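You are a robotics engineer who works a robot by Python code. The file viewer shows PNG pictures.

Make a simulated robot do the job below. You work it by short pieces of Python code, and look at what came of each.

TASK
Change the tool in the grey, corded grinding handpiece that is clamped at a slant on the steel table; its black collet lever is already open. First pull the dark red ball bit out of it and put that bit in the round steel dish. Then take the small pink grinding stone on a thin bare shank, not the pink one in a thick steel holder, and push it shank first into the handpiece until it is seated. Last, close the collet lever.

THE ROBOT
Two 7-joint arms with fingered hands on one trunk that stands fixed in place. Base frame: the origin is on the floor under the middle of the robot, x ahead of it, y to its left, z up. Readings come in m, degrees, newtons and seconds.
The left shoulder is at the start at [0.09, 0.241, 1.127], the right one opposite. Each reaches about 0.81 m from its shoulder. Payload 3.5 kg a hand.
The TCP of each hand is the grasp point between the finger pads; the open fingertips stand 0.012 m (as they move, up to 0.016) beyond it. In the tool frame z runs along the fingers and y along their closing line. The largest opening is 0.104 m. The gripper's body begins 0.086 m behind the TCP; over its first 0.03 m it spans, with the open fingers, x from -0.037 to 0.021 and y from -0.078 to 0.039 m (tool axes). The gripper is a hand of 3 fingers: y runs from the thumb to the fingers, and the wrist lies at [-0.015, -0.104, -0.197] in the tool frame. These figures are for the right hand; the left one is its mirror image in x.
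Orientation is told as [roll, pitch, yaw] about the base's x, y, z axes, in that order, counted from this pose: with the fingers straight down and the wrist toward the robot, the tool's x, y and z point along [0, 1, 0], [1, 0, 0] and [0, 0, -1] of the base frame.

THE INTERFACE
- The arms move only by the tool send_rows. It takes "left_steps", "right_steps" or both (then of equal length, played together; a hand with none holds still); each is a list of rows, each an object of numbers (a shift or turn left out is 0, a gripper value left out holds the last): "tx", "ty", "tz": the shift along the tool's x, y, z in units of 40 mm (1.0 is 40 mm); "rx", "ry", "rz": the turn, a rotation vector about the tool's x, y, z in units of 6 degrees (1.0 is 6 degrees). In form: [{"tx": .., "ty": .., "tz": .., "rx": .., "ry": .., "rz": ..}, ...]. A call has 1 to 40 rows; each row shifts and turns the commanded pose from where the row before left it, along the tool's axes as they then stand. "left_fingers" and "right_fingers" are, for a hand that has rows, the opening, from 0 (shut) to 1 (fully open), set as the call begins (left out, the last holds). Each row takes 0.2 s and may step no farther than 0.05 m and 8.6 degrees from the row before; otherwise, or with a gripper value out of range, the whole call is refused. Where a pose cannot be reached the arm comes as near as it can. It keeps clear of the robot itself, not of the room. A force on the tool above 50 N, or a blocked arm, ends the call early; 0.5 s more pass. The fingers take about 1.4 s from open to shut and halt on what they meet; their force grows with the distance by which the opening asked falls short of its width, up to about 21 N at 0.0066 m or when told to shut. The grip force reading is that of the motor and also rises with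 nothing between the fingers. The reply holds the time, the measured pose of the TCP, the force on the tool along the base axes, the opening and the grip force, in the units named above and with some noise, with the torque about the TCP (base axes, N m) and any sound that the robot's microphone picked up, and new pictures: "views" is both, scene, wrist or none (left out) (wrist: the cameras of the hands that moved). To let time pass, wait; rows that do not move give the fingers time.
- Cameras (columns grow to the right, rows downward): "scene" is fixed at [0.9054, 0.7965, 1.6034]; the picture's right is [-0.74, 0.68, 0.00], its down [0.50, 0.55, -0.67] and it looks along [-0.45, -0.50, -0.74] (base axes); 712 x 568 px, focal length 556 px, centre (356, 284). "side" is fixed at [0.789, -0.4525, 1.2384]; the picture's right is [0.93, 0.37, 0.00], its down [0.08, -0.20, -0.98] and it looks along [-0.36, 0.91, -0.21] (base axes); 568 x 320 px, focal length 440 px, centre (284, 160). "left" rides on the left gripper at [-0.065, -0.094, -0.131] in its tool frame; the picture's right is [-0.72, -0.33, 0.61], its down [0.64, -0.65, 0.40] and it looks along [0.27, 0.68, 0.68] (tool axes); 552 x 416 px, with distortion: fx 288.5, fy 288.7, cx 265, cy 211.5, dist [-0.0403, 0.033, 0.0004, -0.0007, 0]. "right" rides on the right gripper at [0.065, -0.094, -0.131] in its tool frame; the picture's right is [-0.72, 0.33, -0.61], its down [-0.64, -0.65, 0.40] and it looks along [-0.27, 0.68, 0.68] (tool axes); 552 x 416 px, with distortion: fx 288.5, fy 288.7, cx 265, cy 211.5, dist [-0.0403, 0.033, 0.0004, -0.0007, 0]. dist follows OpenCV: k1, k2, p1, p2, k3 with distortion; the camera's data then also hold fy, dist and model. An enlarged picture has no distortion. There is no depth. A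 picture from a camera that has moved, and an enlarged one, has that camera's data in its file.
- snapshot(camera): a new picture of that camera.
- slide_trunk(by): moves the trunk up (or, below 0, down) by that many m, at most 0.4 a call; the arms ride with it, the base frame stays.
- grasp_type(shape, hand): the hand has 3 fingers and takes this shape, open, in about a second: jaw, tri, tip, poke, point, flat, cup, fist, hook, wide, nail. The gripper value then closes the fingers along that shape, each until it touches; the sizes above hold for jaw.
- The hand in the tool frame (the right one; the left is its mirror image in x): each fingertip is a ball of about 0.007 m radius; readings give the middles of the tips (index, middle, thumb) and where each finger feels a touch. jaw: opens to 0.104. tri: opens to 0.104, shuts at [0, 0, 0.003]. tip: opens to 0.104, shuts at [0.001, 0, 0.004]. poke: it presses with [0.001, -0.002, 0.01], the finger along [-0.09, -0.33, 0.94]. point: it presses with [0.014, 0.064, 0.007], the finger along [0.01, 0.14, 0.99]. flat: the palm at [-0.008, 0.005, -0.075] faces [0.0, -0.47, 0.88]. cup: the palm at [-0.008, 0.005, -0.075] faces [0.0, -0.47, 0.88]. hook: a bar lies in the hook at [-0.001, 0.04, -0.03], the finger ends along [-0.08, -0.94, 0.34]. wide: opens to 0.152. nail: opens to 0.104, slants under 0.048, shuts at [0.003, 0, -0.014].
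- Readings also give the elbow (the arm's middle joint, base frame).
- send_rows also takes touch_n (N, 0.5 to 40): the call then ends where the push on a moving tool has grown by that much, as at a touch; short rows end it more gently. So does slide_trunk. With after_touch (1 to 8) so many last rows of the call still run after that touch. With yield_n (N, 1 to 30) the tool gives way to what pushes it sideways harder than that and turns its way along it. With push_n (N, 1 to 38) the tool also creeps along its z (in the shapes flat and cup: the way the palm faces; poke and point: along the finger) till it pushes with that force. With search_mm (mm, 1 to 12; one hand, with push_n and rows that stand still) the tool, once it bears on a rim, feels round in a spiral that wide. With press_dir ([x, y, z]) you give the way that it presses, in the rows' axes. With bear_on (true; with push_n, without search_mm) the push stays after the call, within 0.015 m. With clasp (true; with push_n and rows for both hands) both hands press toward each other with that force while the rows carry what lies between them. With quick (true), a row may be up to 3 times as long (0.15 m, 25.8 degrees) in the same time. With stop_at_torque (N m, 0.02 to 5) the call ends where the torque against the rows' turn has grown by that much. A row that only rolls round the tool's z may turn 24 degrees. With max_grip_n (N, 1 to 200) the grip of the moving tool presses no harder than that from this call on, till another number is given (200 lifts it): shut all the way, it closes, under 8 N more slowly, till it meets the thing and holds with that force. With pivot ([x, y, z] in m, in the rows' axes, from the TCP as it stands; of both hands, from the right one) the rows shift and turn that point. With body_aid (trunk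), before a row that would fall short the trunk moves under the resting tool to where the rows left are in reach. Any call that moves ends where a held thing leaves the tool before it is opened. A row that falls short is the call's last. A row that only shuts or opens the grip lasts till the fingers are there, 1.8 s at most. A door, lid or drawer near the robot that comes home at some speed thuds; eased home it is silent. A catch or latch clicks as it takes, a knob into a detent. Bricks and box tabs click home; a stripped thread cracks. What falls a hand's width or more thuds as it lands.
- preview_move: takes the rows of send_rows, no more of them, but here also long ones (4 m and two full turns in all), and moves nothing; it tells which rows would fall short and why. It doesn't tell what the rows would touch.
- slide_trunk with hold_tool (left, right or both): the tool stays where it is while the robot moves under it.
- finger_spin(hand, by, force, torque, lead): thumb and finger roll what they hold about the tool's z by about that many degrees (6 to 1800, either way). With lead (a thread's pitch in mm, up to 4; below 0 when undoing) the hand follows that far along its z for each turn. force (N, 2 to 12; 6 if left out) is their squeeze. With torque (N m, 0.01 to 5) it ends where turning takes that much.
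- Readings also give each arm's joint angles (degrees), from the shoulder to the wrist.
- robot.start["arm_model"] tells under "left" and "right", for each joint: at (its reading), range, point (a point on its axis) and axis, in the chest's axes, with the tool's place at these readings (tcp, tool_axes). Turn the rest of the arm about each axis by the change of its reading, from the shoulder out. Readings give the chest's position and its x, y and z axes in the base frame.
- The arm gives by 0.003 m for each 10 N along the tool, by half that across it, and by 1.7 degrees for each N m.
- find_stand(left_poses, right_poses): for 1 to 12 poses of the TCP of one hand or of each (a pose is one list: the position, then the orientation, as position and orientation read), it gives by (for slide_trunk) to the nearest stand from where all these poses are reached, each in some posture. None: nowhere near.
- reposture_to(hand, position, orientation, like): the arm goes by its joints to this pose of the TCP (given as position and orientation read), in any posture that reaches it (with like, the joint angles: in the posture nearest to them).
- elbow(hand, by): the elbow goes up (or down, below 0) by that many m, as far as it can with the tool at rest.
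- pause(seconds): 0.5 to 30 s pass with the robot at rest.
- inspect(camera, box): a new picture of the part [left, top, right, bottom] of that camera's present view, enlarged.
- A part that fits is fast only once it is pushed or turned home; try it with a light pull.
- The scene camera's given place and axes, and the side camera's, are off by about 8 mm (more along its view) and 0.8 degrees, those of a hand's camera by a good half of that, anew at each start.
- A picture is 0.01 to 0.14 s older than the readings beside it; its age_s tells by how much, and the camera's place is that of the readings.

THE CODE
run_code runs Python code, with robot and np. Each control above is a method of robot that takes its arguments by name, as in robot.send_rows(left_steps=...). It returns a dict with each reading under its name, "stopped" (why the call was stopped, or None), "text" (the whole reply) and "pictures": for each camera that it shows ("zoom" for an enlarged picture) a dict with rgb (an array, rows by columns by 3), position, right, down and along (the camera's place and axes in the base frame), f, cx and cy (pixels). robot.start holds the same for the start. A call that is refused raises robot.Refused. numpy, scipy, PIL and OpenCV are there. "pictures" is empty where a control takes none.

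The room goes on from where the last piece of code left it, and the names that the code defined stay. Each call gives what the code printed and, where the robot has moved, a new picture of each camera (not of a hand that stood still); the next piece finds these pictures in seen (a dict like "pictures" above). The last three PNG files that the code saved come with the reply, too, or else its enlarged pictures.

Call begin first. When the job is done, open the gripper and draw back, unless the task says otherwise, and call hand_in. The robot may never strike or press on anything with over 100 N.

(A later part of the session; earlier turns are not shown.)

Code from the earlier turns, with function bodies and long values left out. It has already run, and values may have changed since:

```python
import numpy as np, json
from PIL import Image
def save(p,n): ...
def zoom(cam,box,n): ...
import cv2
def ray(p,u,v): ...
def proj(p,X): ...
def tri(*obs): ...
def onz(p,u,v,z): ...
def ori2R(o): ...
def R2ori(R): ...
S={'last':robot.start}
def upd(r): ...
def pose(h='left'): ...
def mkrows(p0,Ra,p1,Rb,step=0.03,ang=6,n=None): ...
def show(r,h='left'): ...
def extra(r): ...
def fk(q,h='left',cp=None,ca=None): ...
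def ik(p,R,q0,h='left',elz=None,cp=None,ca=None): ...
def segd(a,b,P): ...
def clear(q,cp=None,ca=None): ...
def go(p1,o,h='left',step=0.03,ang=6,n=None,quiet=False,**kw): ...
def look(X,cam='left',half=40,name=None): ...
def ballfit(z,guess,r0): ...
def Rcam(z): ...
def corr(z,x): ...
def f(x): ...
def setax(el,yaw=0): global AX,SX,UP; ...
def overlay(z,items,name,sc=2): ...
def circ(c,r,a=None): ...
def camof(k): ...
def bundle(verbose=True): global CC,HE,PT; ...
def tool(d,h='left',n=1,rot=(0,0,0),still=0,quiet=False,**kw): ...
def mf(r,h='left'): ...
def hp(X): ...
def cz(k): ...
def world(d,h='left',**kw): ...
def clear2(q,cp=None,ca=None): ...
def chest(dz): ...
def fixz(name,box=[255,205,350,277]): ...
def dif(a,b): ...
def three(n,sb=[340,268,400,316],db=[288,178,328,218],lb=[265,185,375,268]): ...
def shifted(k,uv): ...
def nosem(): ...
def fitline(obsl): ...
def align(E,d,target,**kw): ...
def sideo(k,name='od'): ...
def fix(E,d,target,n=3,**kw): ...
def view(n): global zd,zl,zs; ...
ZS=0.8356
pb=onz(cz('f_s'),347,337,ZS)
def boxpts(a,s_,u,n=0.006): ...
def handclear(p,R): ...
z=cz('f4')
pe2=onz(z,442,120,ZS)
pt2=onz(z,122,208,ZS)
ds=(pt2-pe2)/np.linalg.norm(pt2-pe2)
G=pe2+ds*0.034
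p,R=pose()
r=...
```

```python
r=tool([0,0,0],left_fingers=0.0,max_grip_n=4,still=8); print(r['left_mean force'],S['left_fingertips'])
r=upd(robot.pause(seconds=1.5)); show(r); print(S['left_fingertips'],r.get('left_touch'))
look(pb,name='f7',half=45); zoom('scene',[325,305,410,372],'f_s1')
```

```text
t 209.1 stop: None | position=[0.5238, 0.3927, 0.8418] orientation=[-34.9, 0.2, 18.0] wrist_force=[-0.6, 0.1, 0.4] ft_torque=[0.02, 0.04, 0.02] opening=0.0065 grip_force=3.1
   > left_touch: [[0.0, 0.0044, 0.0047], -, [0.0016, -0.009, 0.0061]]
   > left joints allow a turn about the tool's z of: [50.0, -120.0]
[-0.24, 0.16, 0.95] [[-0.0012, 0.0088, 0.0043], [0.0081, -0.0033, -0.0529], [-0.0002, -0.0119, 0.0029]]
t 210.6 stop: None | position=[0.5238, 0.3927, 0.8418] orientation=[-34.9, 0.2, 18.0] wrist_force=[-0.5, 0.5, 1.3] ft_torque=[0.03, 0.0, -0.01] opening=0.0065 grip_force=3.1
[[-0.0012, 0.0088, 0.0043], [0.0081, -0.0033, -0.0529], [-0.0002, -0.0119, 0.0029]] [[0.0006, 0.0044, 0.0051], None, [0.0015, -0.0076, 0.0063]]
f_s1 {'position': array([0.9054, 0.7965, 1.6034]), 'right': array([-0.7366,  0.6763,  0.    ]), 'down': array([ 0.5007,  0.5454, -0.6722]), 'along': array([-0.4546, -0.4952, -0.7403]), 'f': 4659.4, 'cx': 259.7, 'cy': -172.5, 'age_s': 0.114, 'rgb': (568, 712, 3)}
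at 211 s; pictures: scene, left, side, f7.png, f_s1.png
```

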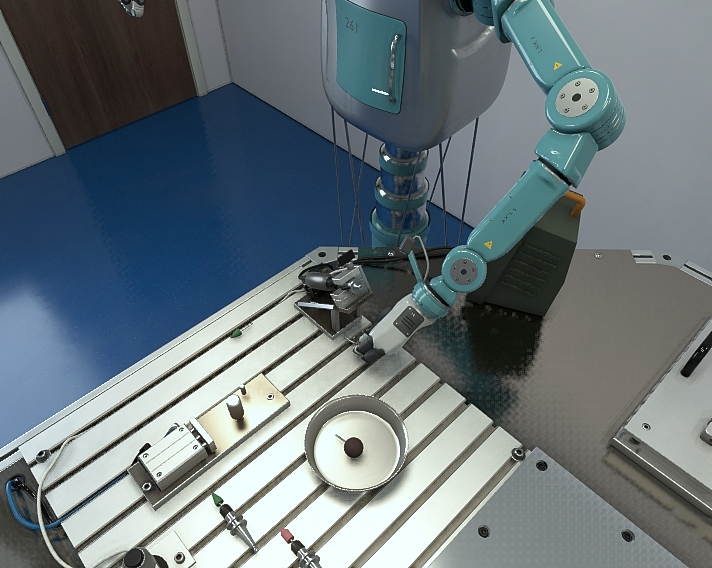

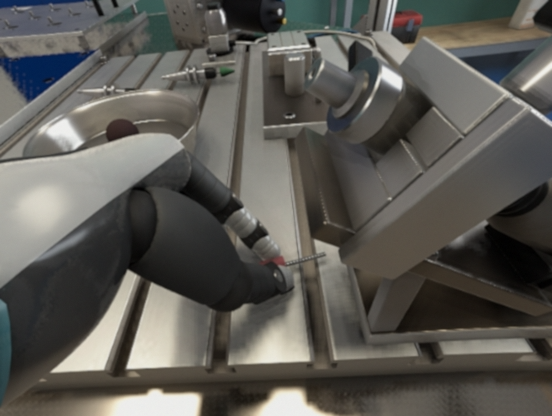

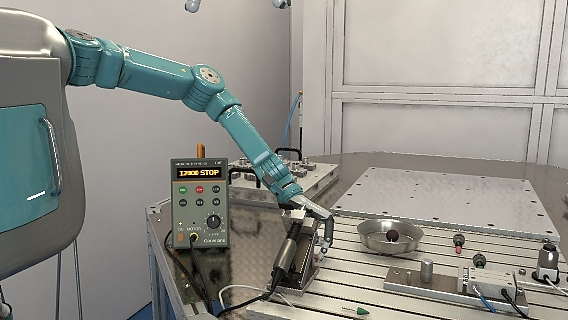

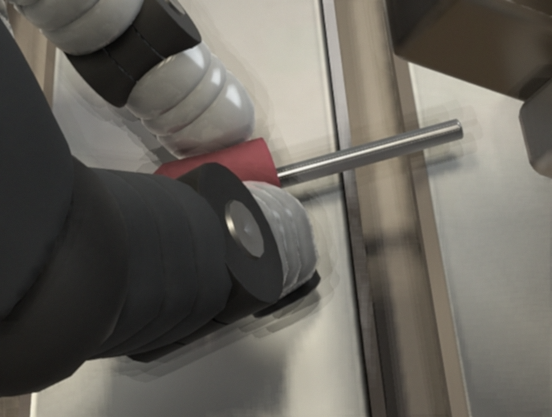

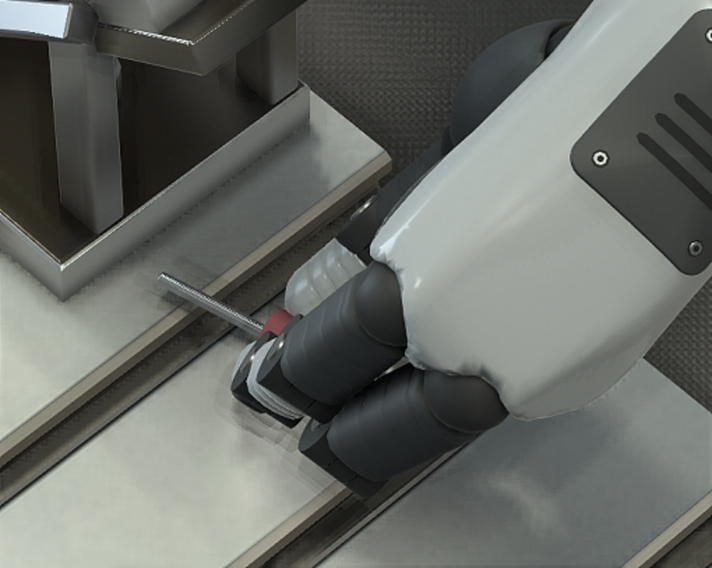

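```python
r=world([0,0,0.005],n=3,still=2); print(r['left_mean force'],S['left_fingertips'])
for dz in (0,-0.04):
  cp,ca=chest(dz)
  for p,o in (([0.535,0.42,0.847],[-34,0,10]),([0.55,0.452,0.847],[-33,0,2]),([0.55,0.452,0.842],[-32,0,-6])):
    for ez in (1.15,1.25):
      q,e,pts=ik(np.array(p),ori2R(o),S['left_joint angles'],elz=ez,cp=cp,ca=ca); print(dz,o,q.round(0),round(e,4),pts[3],clear(q,cp,ca))
if S['left_opening']>0.004:
    r=go([0.535,0.42,0.847],[-34,0,10],step=0.005,ang=2); extra(r)
```

```text
t 211.7 stop: None | position=[0.5223, 0.392, 0.8475] orientation=[-34.9, 0.2, 18.0] wrist_force=[0.1, 0.7, -0.4] ft_torque=[-0.01, 0.03, -0.01] opening=0.006 grip_force=2.6
   > left_touch: [[-0.0008, 0.0036, 0.0059], -, [-0.0005, -0.0072, 0.005]]
   > left joints allow a turn about the tool's z of: [60.0, -120.0]
[0.0, 0.15, 0.33] [[-0.0012, 0.0088, 0.0043], [0.0081, -0.0033, -0.0529], [-0.0002, -0.0119, 0.0029]]
0 [-34, 0, 10] [ 60.  63. -91.  64. -23.  21. 145.] 0.0 [0.1846 0.4962 1.1646] 0.077
0 [-34, 0, 10] [  90.   54. -147.   64.   50.   26.   98.] 0.0 [0.2373 0.4762 1.2166] 0.111
0 [-33, 0, 2] [  69.   52. -110.   36.   -0.   42.  126.] 0.0 [0.2339 0.4609 1.1581] 0.101
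0 [-33, 0, 2] [  80.   46. -147.   37.   38.   45.  113.] 0.0001 [0.2574 0.4477 1.1774] 0.123
0 [-32, 0, -6] [  67.   40. -125.   12.   16.   60.  120.] 0.0026 [0.2611 0.4154 1.126 ] 0.093
0 [-32, 0, -6] [  69.   40. -138.   13.   29.   59.  118.] 0.0027 [0.2614 0.4175 1.1294] 0.097
-0.04 [-34, 0, 10] [  76.   70. -105.   75.  -24.   18.  151.] 0.0 [0.1821 0.5139 1.163 ] 0.078
-0.04 [-34, 0, 10] [ 102.   62. -147.   75.   36.   19.  106.] 0.0 [0.2201 0.4994 1.2055] 0.105
-0.04 [-33, 0, 2] [  80.   62. -112.   54.   -8.   36.  133.] 0.0 [0.219  0.4932 1.1564] 0.099
-0.04 [-33, 0, 2] [  95.   55. -147.   54.   28.   38.  115.] 0.0001 [0.248  0.4786 1.1855] 0.125
-0.04 [-32, 0, -6] [  83.   54. -126.   41.    6.   48.  122.] 0.0 [0.2494 0.4706 1.152 ] 0.107
-0.04 [-32, 0, -6] [  89.   50. -147.   41.   27.   50.  114.] 0.0001 [0.2643 0.4611 1.1648] 0.123
t 213.4 stop: None | position=[0.5362, 0.42, 0.8475] orientation=[-34.0, -0.3, 9.9] wrist_force=[-1.0, 0.9, -0.3] ft_torque=[0.02, 0.0, -0.02] opening=0.0059 grip_force=3.5
   elbow [0.219, 0.4862, 1.1984] q [82.1, 58.9, -129.8, 63.3, 28.1, 21.5, 110.6] clr 0.101
   > left_touch: [[-0.0002, 0.0044, 0.0043], -, [-0.0004, -0.0064, 0.0051]]
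   > left joints allow a turn about the tool's z of: [30.0, -20.0]
at 213 s; pictures: scene, left, side
```

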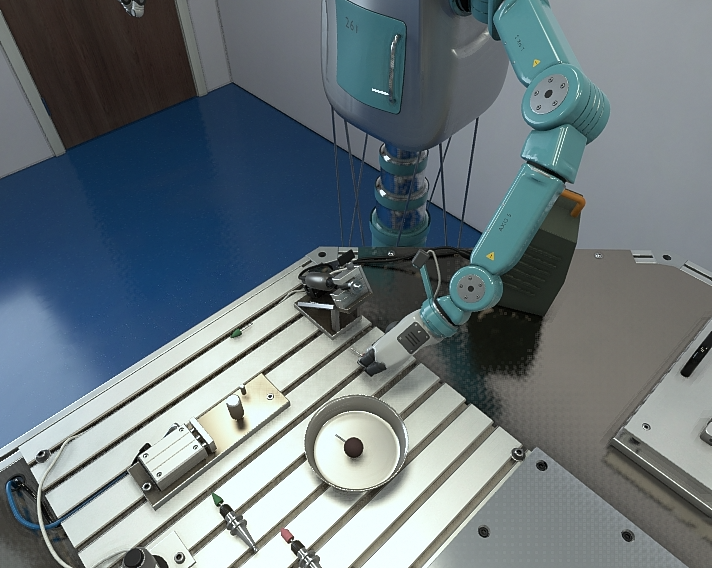

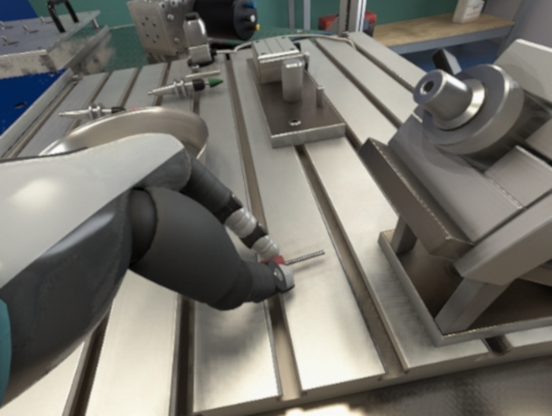

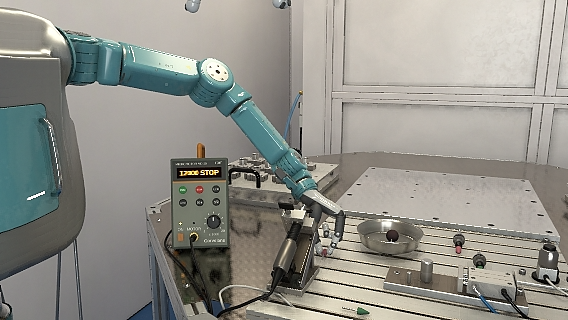

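```python
go([0.543,0.448,0.853],[-34,0,5],step=0.005,ang=2)
r=upd(robot.slide_trunk(by=-0.045,hold_tool='left')); show(r); print(S['left_elbow'],clear(S['left_joint angles']))
r=go([0.548,0.452,0.848],[-34,0,-5],step=0.005,ang=2); extra(r)
for i in range(10):
    r=world([0,0,-0.001],still=3,quiet=True); print(S['left_position'],r['left_mean force'],S['left_opening'])
    if r['left_mean force'][2]>0.9 and S['left_position'][2]<0.845: break
p,R=pose(); look(p,name='f8',half=45)
```

```text
t 214.9 stop: None | position=[0.5425, 0.4492, 0.8524] orientation=[-34.1, -0.2, 5.3] wrist_force=[0.6, 0.1, -0.1] ft_torque=[0.02, -0.02, 0.0] opening=0.0059 grip_force=3.0
   elbow [0.2291, 0.477, 1.1848] q [78.3, 55.3, -127.1, 47.8, 17.9, 35.5, 119.2] clr 0.113
t 216.3 stop: None | position=[0.5424, 0.4495, 0.8527] orientation=[-34.3, 0.3, 4.9] wrist_force=[-0.2, 0.1, -0.8] ft_torque=[0.01, -0.02, -0.02] opening=0.0059 grip_force=3.0
[0.2196, 0.4982, 1.1815] 0.109
t 217.8 stop: None | position=[0.5485, 0.4519, 0.8474] orientation=[-34.0, -0.1, -4.8] wrist_force=[0.8, -0.6, -0.5] ft_torque=[0.0, -0.01, -0.02] opening=0.0059 grip_force=2.7
   elbow [0.2415, 0.4792, 1.1492] q [83.2, 56.5, -122.8, 44.1, 3.1, 47.4, 124.7] clr 0.106
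   > left_touch: [[-0.0001, 0.004, 0.0053], -, [-0.0002, -0.0057, 0.0049]]
   > left joints allow a turn about the tool's z of: [10.0, -30.0]
[0.5497, 0.4519, 0.846] [0.03, -0.18, 0.11] 0.0058
[0.5481, 0.4523, 0.8453] [0.0, -0.06, -0.06] 0.0053
[0.5474, 0.4523, 0.8443] [-0.08, -0.06, -0.14] 0.0053
[0.5474, 0.4523, 0.8443] [-0.11, 0.13, -0.01] 0.0053
[0.549, 0.4534, 0.8434] [-0.51, -0.26, 0.03] 0.0053
[0.5491, 0.4536, 0.8429] [-0.21, 0.12, 1.94] 0.0053
at 223 s; pictures: scene, right, left, side, f8.png
```

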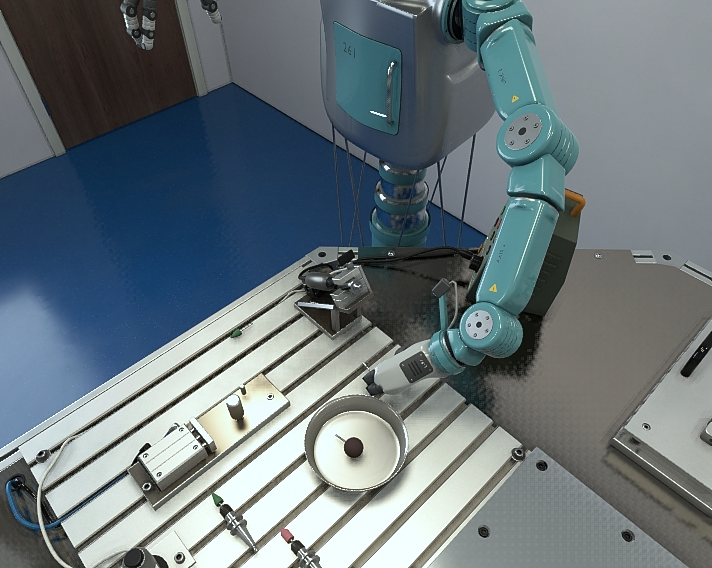

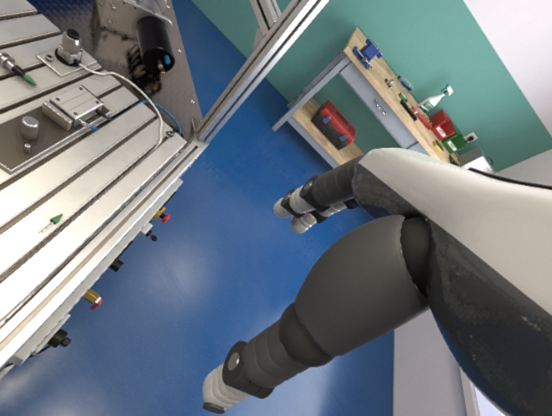

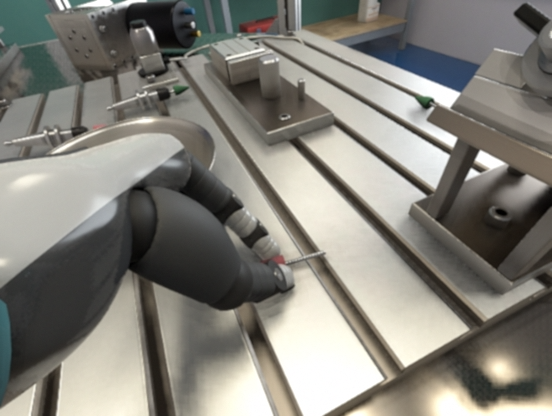

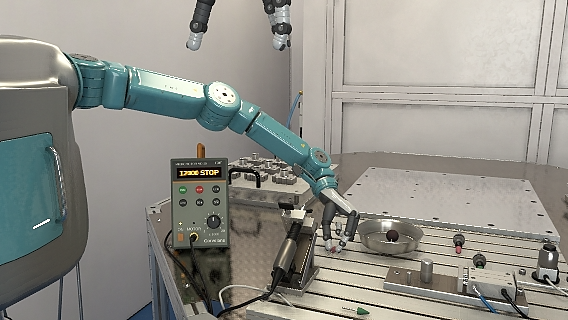

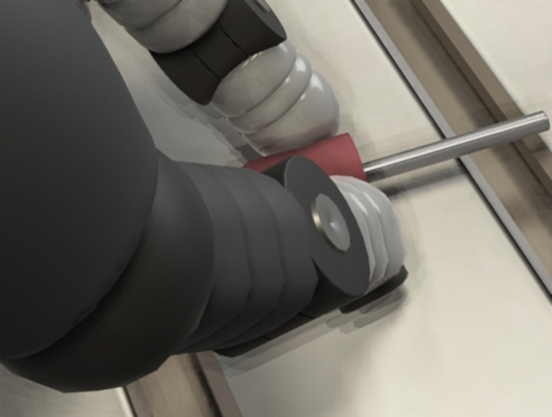

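```python
r=tool([0,0,0],left_fingers=0.19,still=3)
r=world([0,0,0.02],n=4)
r=go([0.535,0.465,0.92],[-30,0,0],step=0.015)
upd(robot.pause(seconds=0.6)); look([0.545,0.44,ZS],name='n0',half=40); zoom('scene',[335,350,420,417],'n0s')
q0=np.array(S['left_joint angles']); tp=np.array([0.55,0.47,0.95])
q,e,pts=ik(tp,ori2R([0,0,-10]),[100,65,-110,80,105,-35,0],elz=1.2); print(q.round(0),e,pts[3])
for a in np.linspace(0,1,9):
    qq=q0+(q-q0)*a; t,R,pts=fk(qq); print(t,R2ori(R).round(0),pts[3],clear(qq),[float(v) for v in handclear(t,R)])
```

```text
t 225.3 stop: None | position=[0.549, 0.4521, 0.8424] orientation=[-33.9, 0.1, -4.8] wrist_force=[0.4, 0.1, 1.2] ft_torque=[-0.01, 0.01, 0.0] opening=0.0219 grip_force=4.2
   > left_touch: [-, -, [0.0054, -0.0167, 0.0106]]
   > left joints allow a turn about the tool's z of: [10.0, -30.0]
t 226.5 stop: None | position=[0.5486, 0.4512, 0.8623] orientation=[-33.9, 0.0, -4.7] wrist_force=[0.1, 0.4, 0.2] ft_torque=[0.02, -0.02, -0.01] opening=0.0209 grip_force=0.2
   > left joints allow a turn about the tool's z of: [10.0, -30.0]
t 228.1 stop: None | position=[0.5348, 0.4647, 0.9184] orientation=[-29.8, -0.1, -0.1] wrist_force=[-0.3, -0.5, 0.1] ft_torque=[-0.01, 0.0, -0.01] opening=0.0209 grip_force=0.1
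   elbow [0.1868, 0.5156, 1.2071] q [101.3, 70.3, -125.8, 67.0, -21.6, 36.2, 145.2] clr 0.145
n0s {'position': array([0.9054, 0.7965, 1.6034]), 'right': array([-0.7366,  0.6763,  0.    ]), 'down': array([ 0.5007,  0.5454, -0.6722]), 'along': array([-0.4546, -0.4952, -0.7403]), 'f': 4659.4, 'cx': 175.9, 'cy': -549.5, 'age_s': 0.082, 'rgb': (568, 712, 3)}
[ 92.  73. -97.  83.  90. -42.  -0.] 1.0127936494671078e-06 [0.1761 0.5218 1.2027]
[0.5359 0.4657 0.9204] [-30.  -0.  -0.] [0.1881 0.5168 1.2081] 0.145 [0.158, 0.07, 0.163]
[0.5803 0.4648 0.952 ] [-28. -14.   1.] [0.1869 0.5174 1.207 ] 0.146 [0.151, 0.067, 0.166]
[0.6133 0.4774 0.9786] [-23. -25.   4.] [0.1856 0.5179 1.2061] 0.146 [0.144, 0.086, 0.178]
[0.6327 0.4976 0.9944] [-17. -30.   7.] [0.1842 0.5185 1.2053] 0.146 [0.14, 0.11, 0.189]
[0.6377 0.5172 0.997 ] [-11. -30.  10.] [0.1828 0.5191 1.2046] 0.146 [0.137, 0.127, 0.196]
[0.6294 0.528  0.9877] [ -5. -26.  10.] [0.1812 0.5197 1.204 ] 0.146 [0.133, 0.131, 0.196]
[0.6102 0.5242 0.972 ] [ -0. -18.   7.] [0.1796 0.5204 1.2034] 0.146 [0.129, 0.122, 0.186]
[0.5828 0.5041 0.9571] [ 2. -9.  1.] [0.1779 0.5211 1.203 ] 0.146 [0.128, 0.103, 0.17]
[0.55 0.47 0.95] [ -0.  -0. -10.] [0.1761 0.5218 1.2027] 0.147 [0.14, 0.076, 0.151]
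at 229 s; pictures: scene, left, side, n0.png, n0s.png
```

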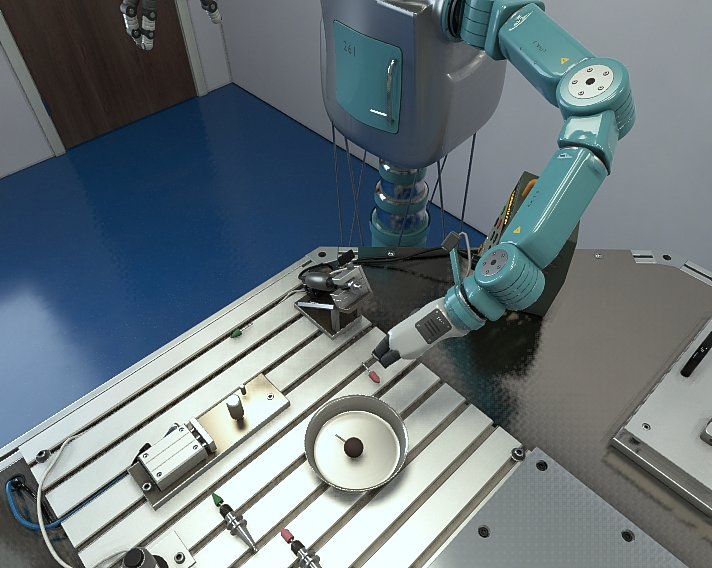

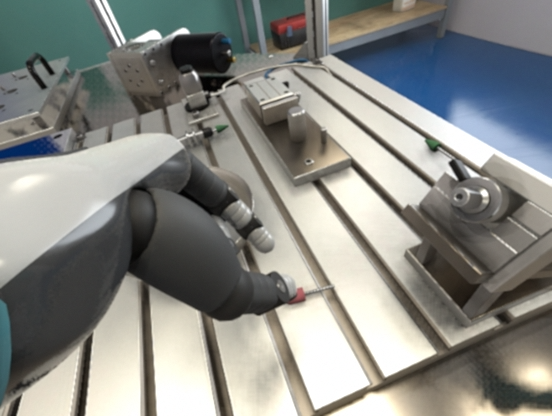

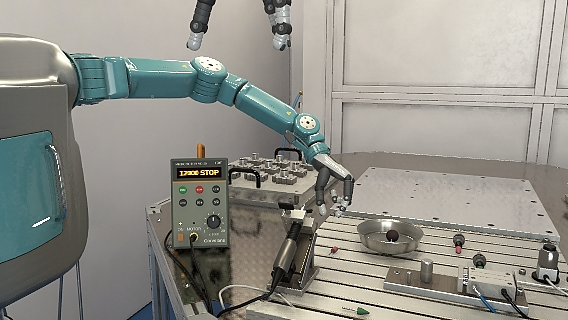

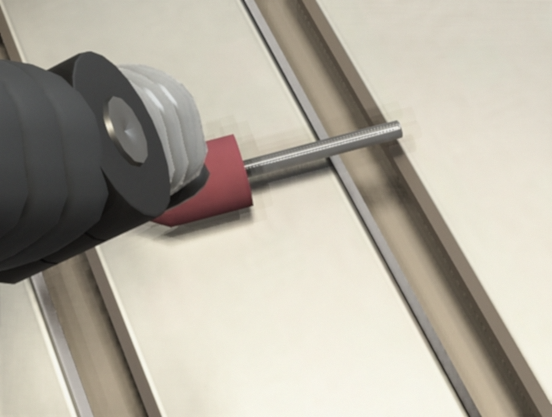

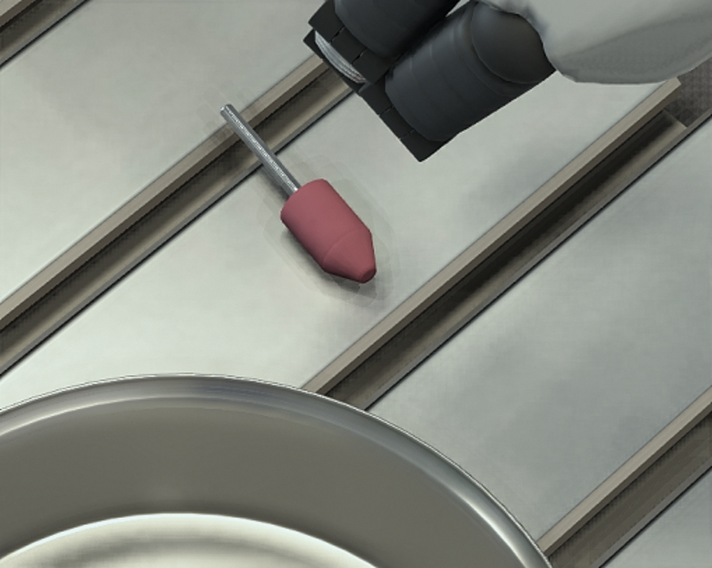

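```python
r=upd(robot.reposture_to(hand='left',position=tp.tolist(),orientation=[0,0,-10],like=q.tolist())); show(r); print(S['left_elbow'],S['left_joint angles'],clear(S['left_joint angles']))
upd(robot.grasp_type(shape='nail',hand='left'))
r=tool([0,0,0],left_fingers=0.22,still=6); print(S['left_fingertips'])
pe=onz(cz('n0s'),226,108,ZS); pt=onz(cz('n0s'),368,275,ZS); print(pe,pt,onz(cz('n0'),399,129,ZS))
ds=(pt-pe)/np.linalg.norm(pt-pe); yaw=np.degrees(np.arctan2(-ds[0],ds[1])); G=pe+ds*0.0343; print(yaw,G)
print(handclear(G+[0,0,-0.012],ori2R([0,0,yaw])))
go(G+[0.004,0,0.035],[0,0,yaw],step=0.02); upd(robot.pause(seconds=0.6)); look(G-ds*0.005,name='n1',half=50); zoom('side',[310,215,380,275],'n1d')
```

```text
t 232.1 stop: None | position=[0.5501, 0.4697, 0.9495] orientation=[-0.1, -0.1, -9.8] wrist_force=[0.8, 0.2, 0.1] ft_torque=[0.0, 0.04, 0.03] opening=0.0209 grip_force=0.0
[0.1738, 0.5186, 1.1971] [89.1, 73.7, -92.1, 83.4, 88.8, -43.2, 0.2] 0.14
t 236.2 stop: None | position=[0.5504, 0.4695, 0.9493] orientation=[-0.1, -0.1, -9.8] wrist_force=[0.0, -0.4, 0.0] ft_torque=[0.0, 0.0, -0.04] opening=0.0231 grip_force=0.1
   > left joints allow a turn about the tool's z of: [60.0, -150.0]
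[[-0.0018, 0.02, -0.0135], [0.0084, -0.0037, -0.0469], [-0.0025, -0.0188, -0.0156]]
[0.5446 0.4167 0.8356] [0.5518 0.4641 0.8356] [0.5446 0.4156 0.8356]
-8.620978773869092 [0.5497 0.4506 0.8356]
(np.float64(0.048), np.float64(0.053), np.float64(0.09))
t 237.6 stop: None | position=[0.5534, 0.4513, 0.8733] orientation=[0.0, 0.1, -8.8] wrist_force=[-0.1, -0.9, -0.1] ft_torque=[-0.03, 0.01, 0.04] opening=0.0231 grip_force=0.1
   elbow [0.1926, 0.5103, 1.1698] q [79.9, 68.5, -94.5, 80.2, 82.9, -32.2, 6.6] clr 0.112
n1d {'position': array([ 0.789 , -0.4525,  1.2384]), 'right': array([0.9296, 0.3686, 0.    ]), 'down': array([ 0.0783, -0.1974, -0.9772]), 'along': array([-0.3602,  0.9084, -0.2123]), 'f': 2344.5, 'cx': -41.3, 'cy': -293.3, 'age_s': 0.067, 'rgb': (320, 568, 3)}
at 238 s; pictures: scene, left, side, n1.png, n1d.png
```

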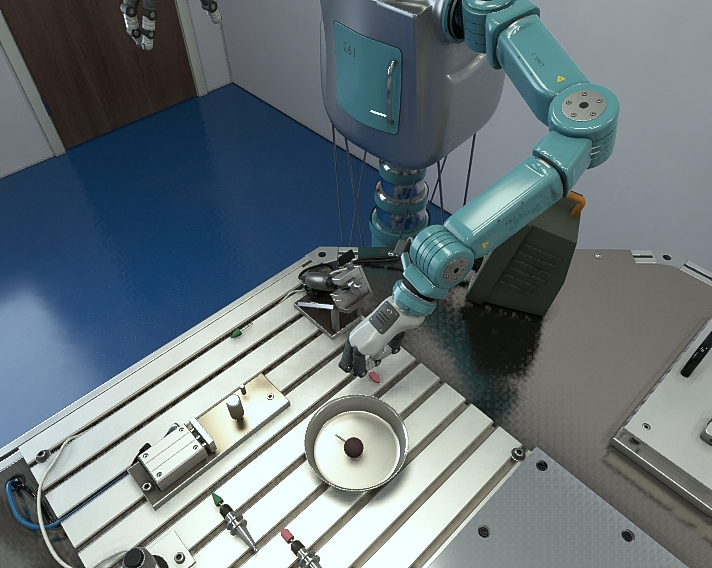

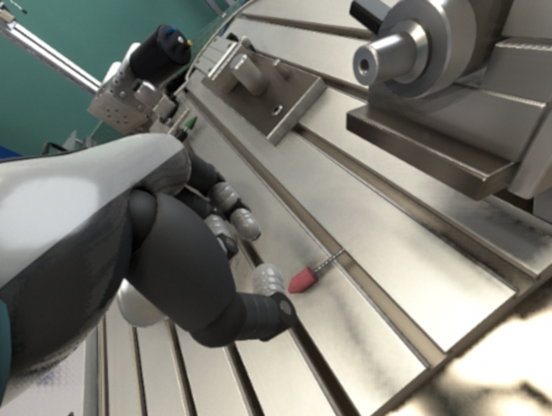

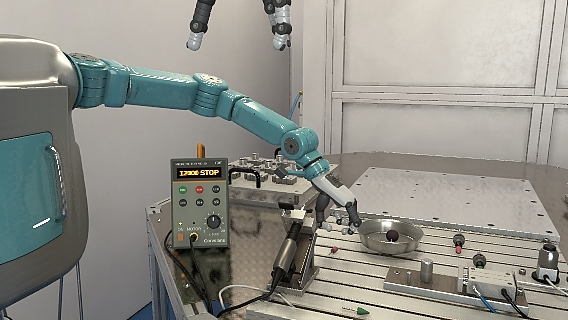

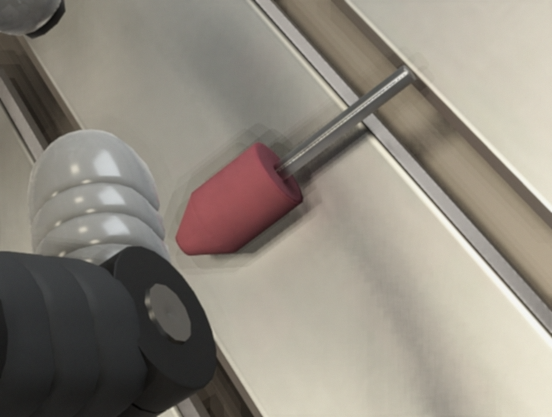

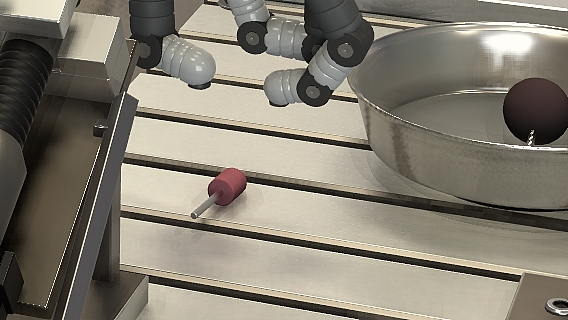

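```python
ob=[('s4',369,200),('s4',678,200),('s4',523,53),('s4',523,340),('n0s',190,374),('n0s',400,423),('n0s',545,547),('t_d',120,166),('t_d',450,181),('t_d',285,234),('n1d',347,70),('n1d',500,21),('dish0',275,62),('dish0',215,342),('dish0',363,165)]
def f(x):
    C=np.array(circ(x[:3],x[3],np.array([0,0,1.]))); t=np.linspace(0,2*np.pi,1441); C=x[:3]+x[3]*np.c_[np.cos(t),np.sin(t),0*t]; out=[]
    for k,u,v in ob:
        o,d=ray(cz(k),u,v); w=C-o; out.append(np.linalg.norm(w-np.outer(w@d,d),axis=1).min()*1000)
    return np.array(out)
from scipy.optimize import minimize
s_=minimize(lambda y:(f(y/1000)**2).sum(),[661,527,870,76],method='Nelder-Mead'); DI=s_.x/1000; print(DI,f(DI).round(1))
z=cz('n1'); pe2=onz(z,408,73,ZS); pt2=onz(z,183,246,ZS); print(pe2,pt2,tri((z,408,73),(cz('n1d'),194,215)))
print('knuckle',tri((cz('n1d'),372,38),(cz('n1d'),372,38.001)) if False else '')
robot.snapshot(camera='scene'); zoom('scene',[325,335,410,402],'n1s')
```

```text
[0.6597 0.5259 0.8721 0.0753] [0.2 0.8 0.4 0.1 0.2 0.3 0.2 0.2 0.6 0.1 0.2 0.5 0.7 0.3 0.3]
[0.5442 0.4162 0.8356] [0.5511 0.4639 0.8356] (array([0.5445, 0.4163, 0.8357]), array([0.0003, 0.0003]))
knuckle 
n1s {'position': array([0.9054, 0.7965, 1.6034]), 'right': array([-0.7366,  0.6763,  0.    ]), 'down': array([ 0.5007,  0.5454, -0.6722]), 'along': array([-0.4546, -0.4952, -0.7403]), 'f': 4659.4, 'cx': 259.7, 'cy': -423.8, 'age_s': 0.1, 'rgb': (568, 712, 3)}
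at 238 s; pictures: n1s.png
```

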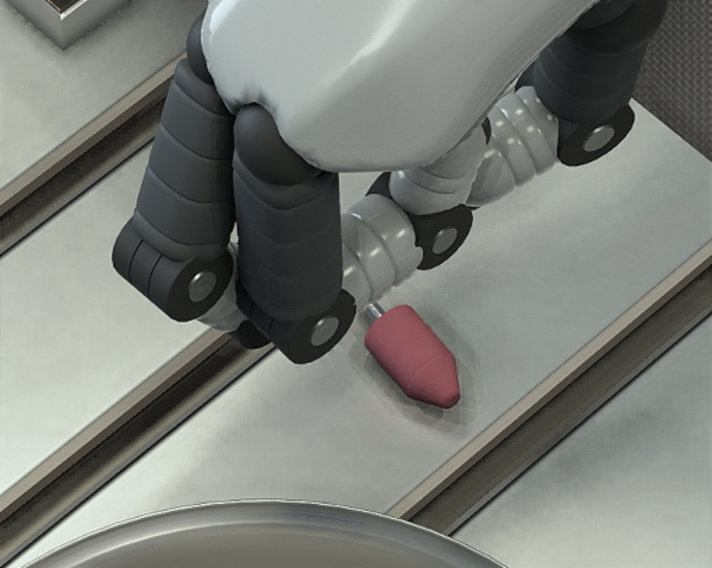

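```python
p,R=pose()
ds=(pt2-pe2)/np.linalg.norm(pt2-pe2); yaw=np.degrees(np.arctan2(-ds[0],ds[1])); G=pe2+ds*0.0343; RG=ori2R([0,0,yaw]); TG=G-RG@[-0.0025,0,0]; TG[2]=0.8235; print(yaw,G,TG)
o,d=ray(cz('n1s'),325,330)
for xx in (0.017,0.021,0.025):
    t=(xx-R[:,0]@(o-p))/(R[:,0]@d); L=R.T@(o+t*d-p); X=TG+RG@(L+[0,0.009,0]); print(L,X,np.hypot(*(X[:2]-DI[:2]))-DI[3])
print(R.T@(tri((cz('n1s'),200,287),(cz('n1d'),350,48))[0]-p))
```

```text
-8.325818737190161 [0.5491 0.4501 0.8356] [0.5495 0.4526 0.8235]
[ 0.017   0.0297 -0.0214] [0.5902 0.4638 0.8449] 0.01788497737924695
[ 0.021   0.0324 -0.0288] [0.5935 0.4673 0.8523] 0.013039825264486105
[ 0.025   0.0352 -0.0363] [0.5969 0.4709 0.8598] 0.008197099211072659
[ 0.0025  0.0472 -0.0326]
at 238 s; pictures: none, as the robot has not moved
```

```python
go(TG+[0,0,0.025],RG,step=0.01)
r=go(TG+[0,0,0.005],RG,step=0.003,touch_n=3); extra(r)
for i in range(10):
    r=world([0,0,-0.001],still=3,quiet=True); print(S['left_position'],r['left_mean force'],r.get('left_touch'))
    if r.get('left_touch') and r['left_mean force'][2]>1.0: break
print(S['left_fingertips'],S['left_elbow'],clear(S['left_joint angles']))
look(G-ds*0.005,name='n2',half=50); zoom('side',[310,215,380,275],'n2d'); zoom('scene',[325,335,410,402],'n2s')
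```

```text
t 239.1 stop: None | position=[0.5491, 0.4524, 0.8466] orientation=[-0.1, 0.1, -8.3] wrist_force=[0.2, 0.0, 0.1] ft_torque=[-0.03, 0.01, 0.03] opening=0.0231 grip_force=0.0
   elbow [0.1957, 0.5085, 1.1616] q [76.7, 67.4, -94.9, 78.6, 82.1, -28.7, 7.3] clr 0.102
t 240.8 stop: None | position=[0.55, 0.4533, 0.8286] orientation=[-0.1, 0.1, -8.3] wrist_force=[-0.5, 0.0, -0.8] ft_torque=[0.0, -0.02, -0.01] opening=0.0231 grip_force=0.1
   elbow [0.2025, 0.5053, 1.1542] q [74.6, 65.9, -95.0, 76.2, 82.6, -26.3, 6.4] clr 0.093
   > left joints allow a turn about the tool's z of: [0.0, 0.0]
[0.5492, 0.4529, 0.8277] [0.35, 0.06, -0.15] None
[0.5499, 0.4536, 0.8267] [0.26, -0.18, -0.1] None
[0.5497, 0.453, 0.8244] [-0.19, 0.09, -0.03] None
[0.5496, 0.4536, 0.8237] [0.17, -0.2, 0.35] None
[0.5499, 0.4519, 0.824] [-0.16, -0.08, 0.48] [[-0.0061, 0.0152, -0.0076], None, None]
[0.5513, 0.4529, 0.8223] [0.09, -0.41, 1.53] [[-0.006, 0.0141, -0.0074], None, None]
[[-0.0019, 0.0181, -0.0144], [0.0084, -0.0037, -0.0469], [-0.0025, -0.0188, -0.0156]] [0.2018, 0.4997, 1.1502] 0.09
n2d {'position': array([ 0.789 , -0.4525,  1.2384]), 'right': array([0.9296, 0.3686, 0.    ]), 'down': array([ 0.0783, -0.1974, -0.9772]), 'along': array([-0.3602,  0.9084, -0.2123]), 'f': 2344.5, 'cx': -41.3, 'cy': -293.3, 'age_s': 0.08, 'rgb': (320, 568, 3)}
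n2s {'position': array([0.9054, 0.7965, 1.6034]), 'right': array([-0.7366,  0.6763,  0.    ]), 'down': array([ 0.5007,  0.5454, -0.6722]), 'along': array([-0.4546, -0.4952, -0.7403]), 'f': 4659.4, 'cx': 259.7, 'cy': -423.8, 'age_s': 0.114, 'rgb': (568, 712, 3)}
at 246 s; pictures: scene, left, side, n2.png, n2d.png, n2s.png
```

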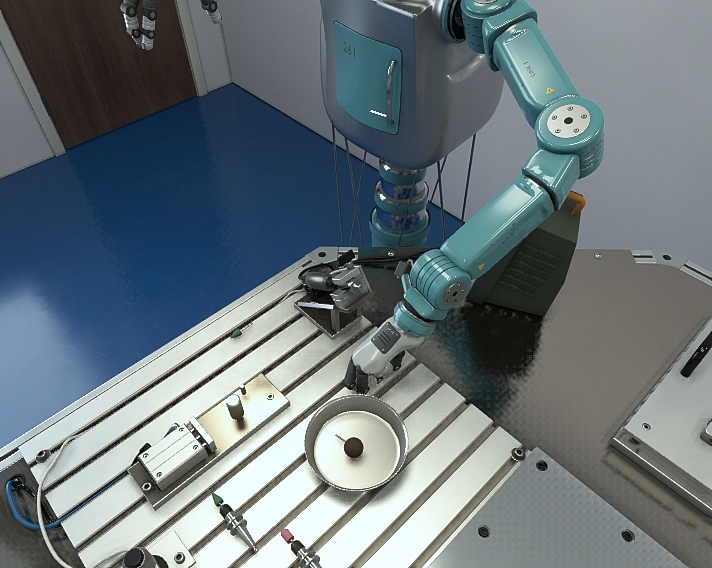

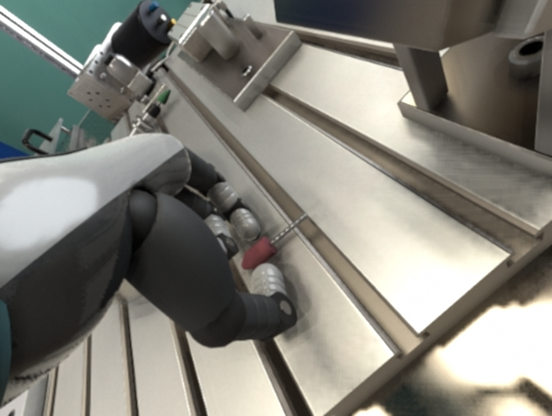

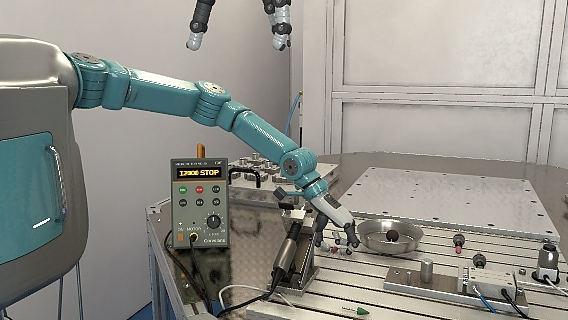

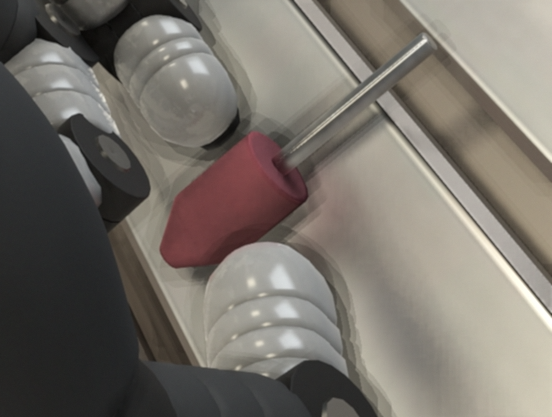

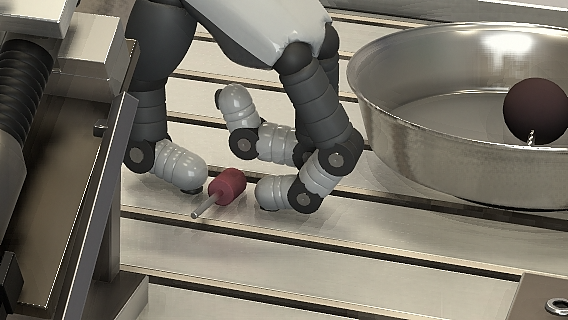

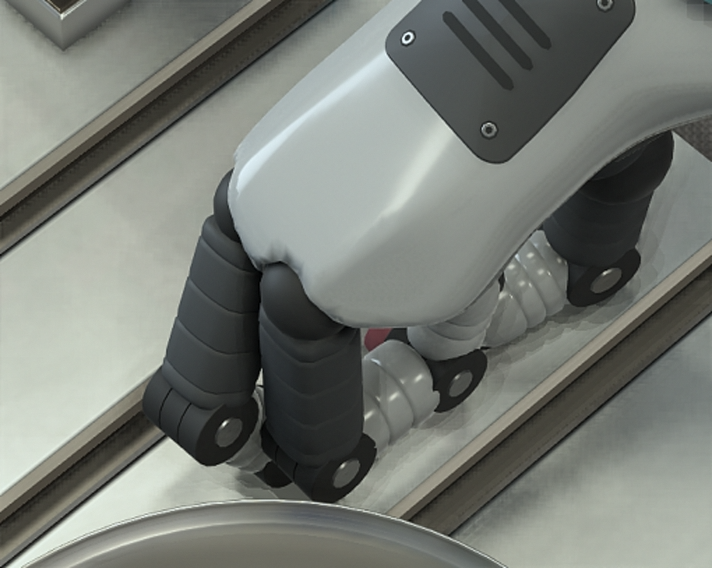

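```python
r=tool([0,0,0],still=4,push_n=3); print(r.get('left_mean force'),S['left_fingertips'])
r=tool([0,0,0],left_fingers=0.0,max_grip_n=5,push_n=3,still=8); print(r.get('left_mean force'),S['left_fingertips'])
r=upd(robot.pause(seconds=1.0)); show(r); print(S['left_fingertips'],r.get('left_touch'))
look(G-ds*0.005,name='n3',half=50); zoom('side',[315,230,365,265],'n3d')
```

```text
t 247.7 stop: None | position=[0.5504, 0.4527, 0.8232] orientation=[-0.1, -0.1, -8.3] wrist_force=[-0.5, -0.6, 3.7] ft_torque=[0.0, -0.04, 0.0] opening=0.0219 grip_force=0.2
   > left_touch: [[-0.0063, 0.0137, -0.0056], -, -]
   > left joints allow a turn about the tool's z of: [0.0, 0.0]
[-0.36, -0.38, 2.8] [[-0.0019, 0.0174, -0.0134], [0.0084, -0.0037, -0.0469], [-0.0025, -0.0188, -0.0156]]
t 250.5 stop: None | position=[0.5508, 0.4528, 0.8235] orientation=[-0.1, 0.0, -8.3] wrist_force=[0.1, 0.4, 3.4] ft_torque=[-0.02, -0.04, 0.02] opening=0.0074 grip_force=5.2
   > left_touch: [[-0.0052, 0.0084, -0.0116], -, [-0.0038, -0.0066, -0.0148]]
   > left joints allow a turn about the tool's z of: [0.0, 0.0]
[0.06, -0.33, 3.19] [[-0.004, 0.0092, -0.0137], [0.0086, -0.0031, -0.0568], [-0.0022, -0.013, -0.0143]]
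t 251.5 stop: None | position=[0.5508, 0.4528, 0.8235] orientation=[-0.1, 0.0, -8.3] wrist_force=[-0.3, 0.0, 4.2] ft_torque=[-0.02, -0.06, -0.01] opening=0.0074 grip_force=4.7
[[-0.004, 0.0092, -0.0137], [0.0086, -0.0031, -0.0568], [-0.0022, -0.013, -0.0143]] [[-0.0057, 0.008, -0.0115], None, [-0.0029, -0.0071, -0.0154]]
n3d {'position': array([ 0.789 , -0.4525,  1.2384]), 'right': array([0.9296, 0.3686, 0.    ]), 'down': array([ 0.0783, -0.1974, -0.9772]), 'along': array([-0.3602,  0.9084, -0.2123]), 'f': 4019.2, 'cx': -228.0, 'cy': -640.0, 'age_s': 0.066, 'rgb': (320, 568, 3)}
at 252 s; pictures: scene, left, side, n3.png, n3d.png
```

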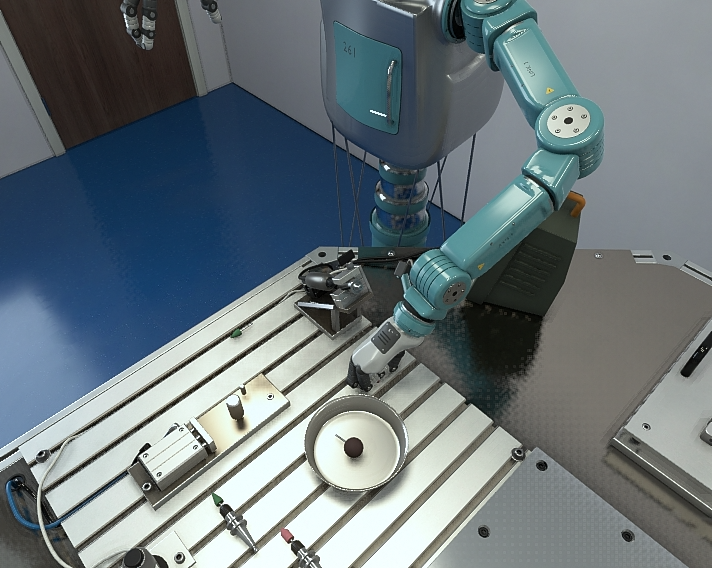

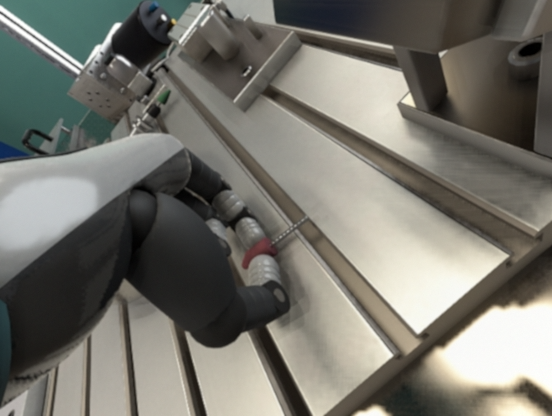

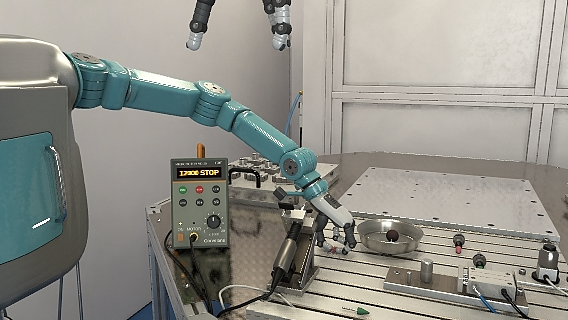

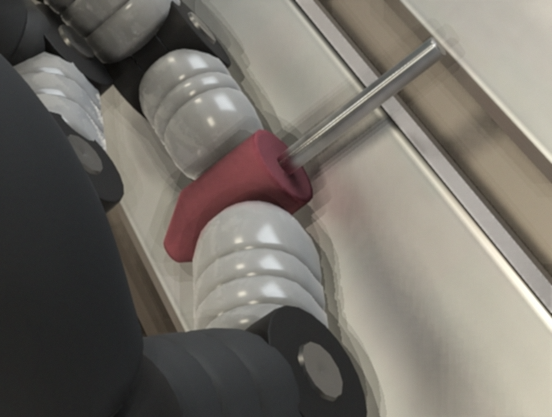

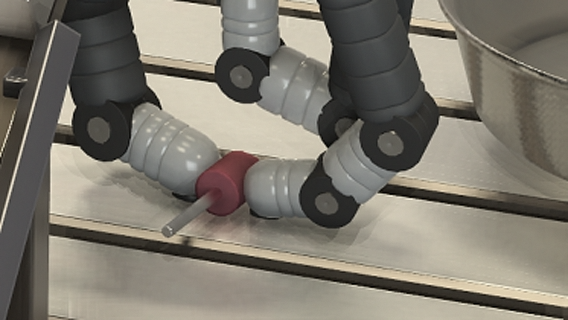

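```python
r=world([0,0,0.008],n=2,still=3); print(r['left_mean force'],S['left_fingertips'])
LB=[235,195,330,267]
def snapl(n,box=LB): upd(robot.snapshot(camera='left')); return fixz(n,box)
ims=[]
for i in range(6):
    z=snapl('w%d'%i); ims.append(z['rgb']); print(S['left_opening'],S['left_grip_force'],S['left_touch'])
    upd(robot.pause(seconds=2))
def track(a,b,box):
    x0,y0,x1,y1=box; g=lambda im:cv2.cvtColor(im,cv2.COLOR_RGB2GRAY).astype(np.float32)
    m=cv2.matchTemplate(g(b),g(a)[y0:y1,x0:x1],cv2.TM_CCOEFF_NORMED); _,mx,_,l=cv2.minMaxLoc(m); return l[0]-x0,l[1]-y0,round(mx,2)
Image.fromarray(np.vstack([np.hstack(ims[:3]),np.hstack(ims[3:])])).save('seq.png')
print([round(float(np.abs(ims[0].astype(int)-im).mean()),2) for im in ims])
zoom('side',[315,230,365,265],'n3d')
```

```text
t 252.6 stop: None | position=[0.5511, 0.4535, 0.8304] orientation=[-0.1, 0.0, -8.3] wrist_force=[-0.5, 0.5, -0.4] ft_torque=[-0.01, 0.01, -0.02] opening=0.0067 grip_force=5.3
   > left_touch: [[-0.0026, 0.0033, -0.013], -, [-0.002, -0.0068, -0.0149]]
   > left joints allow a turn about the tool's z of: [0.0, 0.0]
[-0.06, -0.17, 0.13] [[-0.003, 0.01, -0.0143], [0.0086, -0.0031, -0.0568], [-0.0022, -0.013, -0.0143]]
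0.0067 5.3 [[-0.0026, 0.0033, -0.013], None, [-0.002, -0.0068, -0.0149]]
0.0067 5.5 [[-0.0028, 0.0035, -0.0134], None, [-0.0017, -0.0068, -0.015]]
0.0067 4.7 [[-0.0035, 0.0034, -0.0127], None, [-0.0027, -0.0067, -0.0148]]
0.0068 5.4 [[-0.0041, 0.0041, -0.0141], None, [-0.003, -0.0066, -0.0154]]
0.0068 5.0 [[-0.0037, 0.0038, -0.0141], None, [-0.0029, -0.0065, -0.0154]]
0.0068 4.8 [[-0.0035, 0.0035, -0.0142], None, [-0.0036, -0.0068, -0.0157]]
[0.0, 2.05, 1.68, 5.43, 7.27, 9.1]
n3d {'position': array([ 0.789 , -0.4525,  1.2384]), 'right': array([0.9296, 0.3686, 0.    ]), 'down': array([ 0.0783, -0.1974, -0.9772]), 'along': array([-0.3602,  0.9084, -0.2123]), 'f': 4019.2, 'cx': -228.0, 'cy': -640.0, 'age_s': 0.082, 'rgb': (320, 568, 3)}
at 265 s; pictures: scene, left, side, w5.png, seq.png, n3d.png
```

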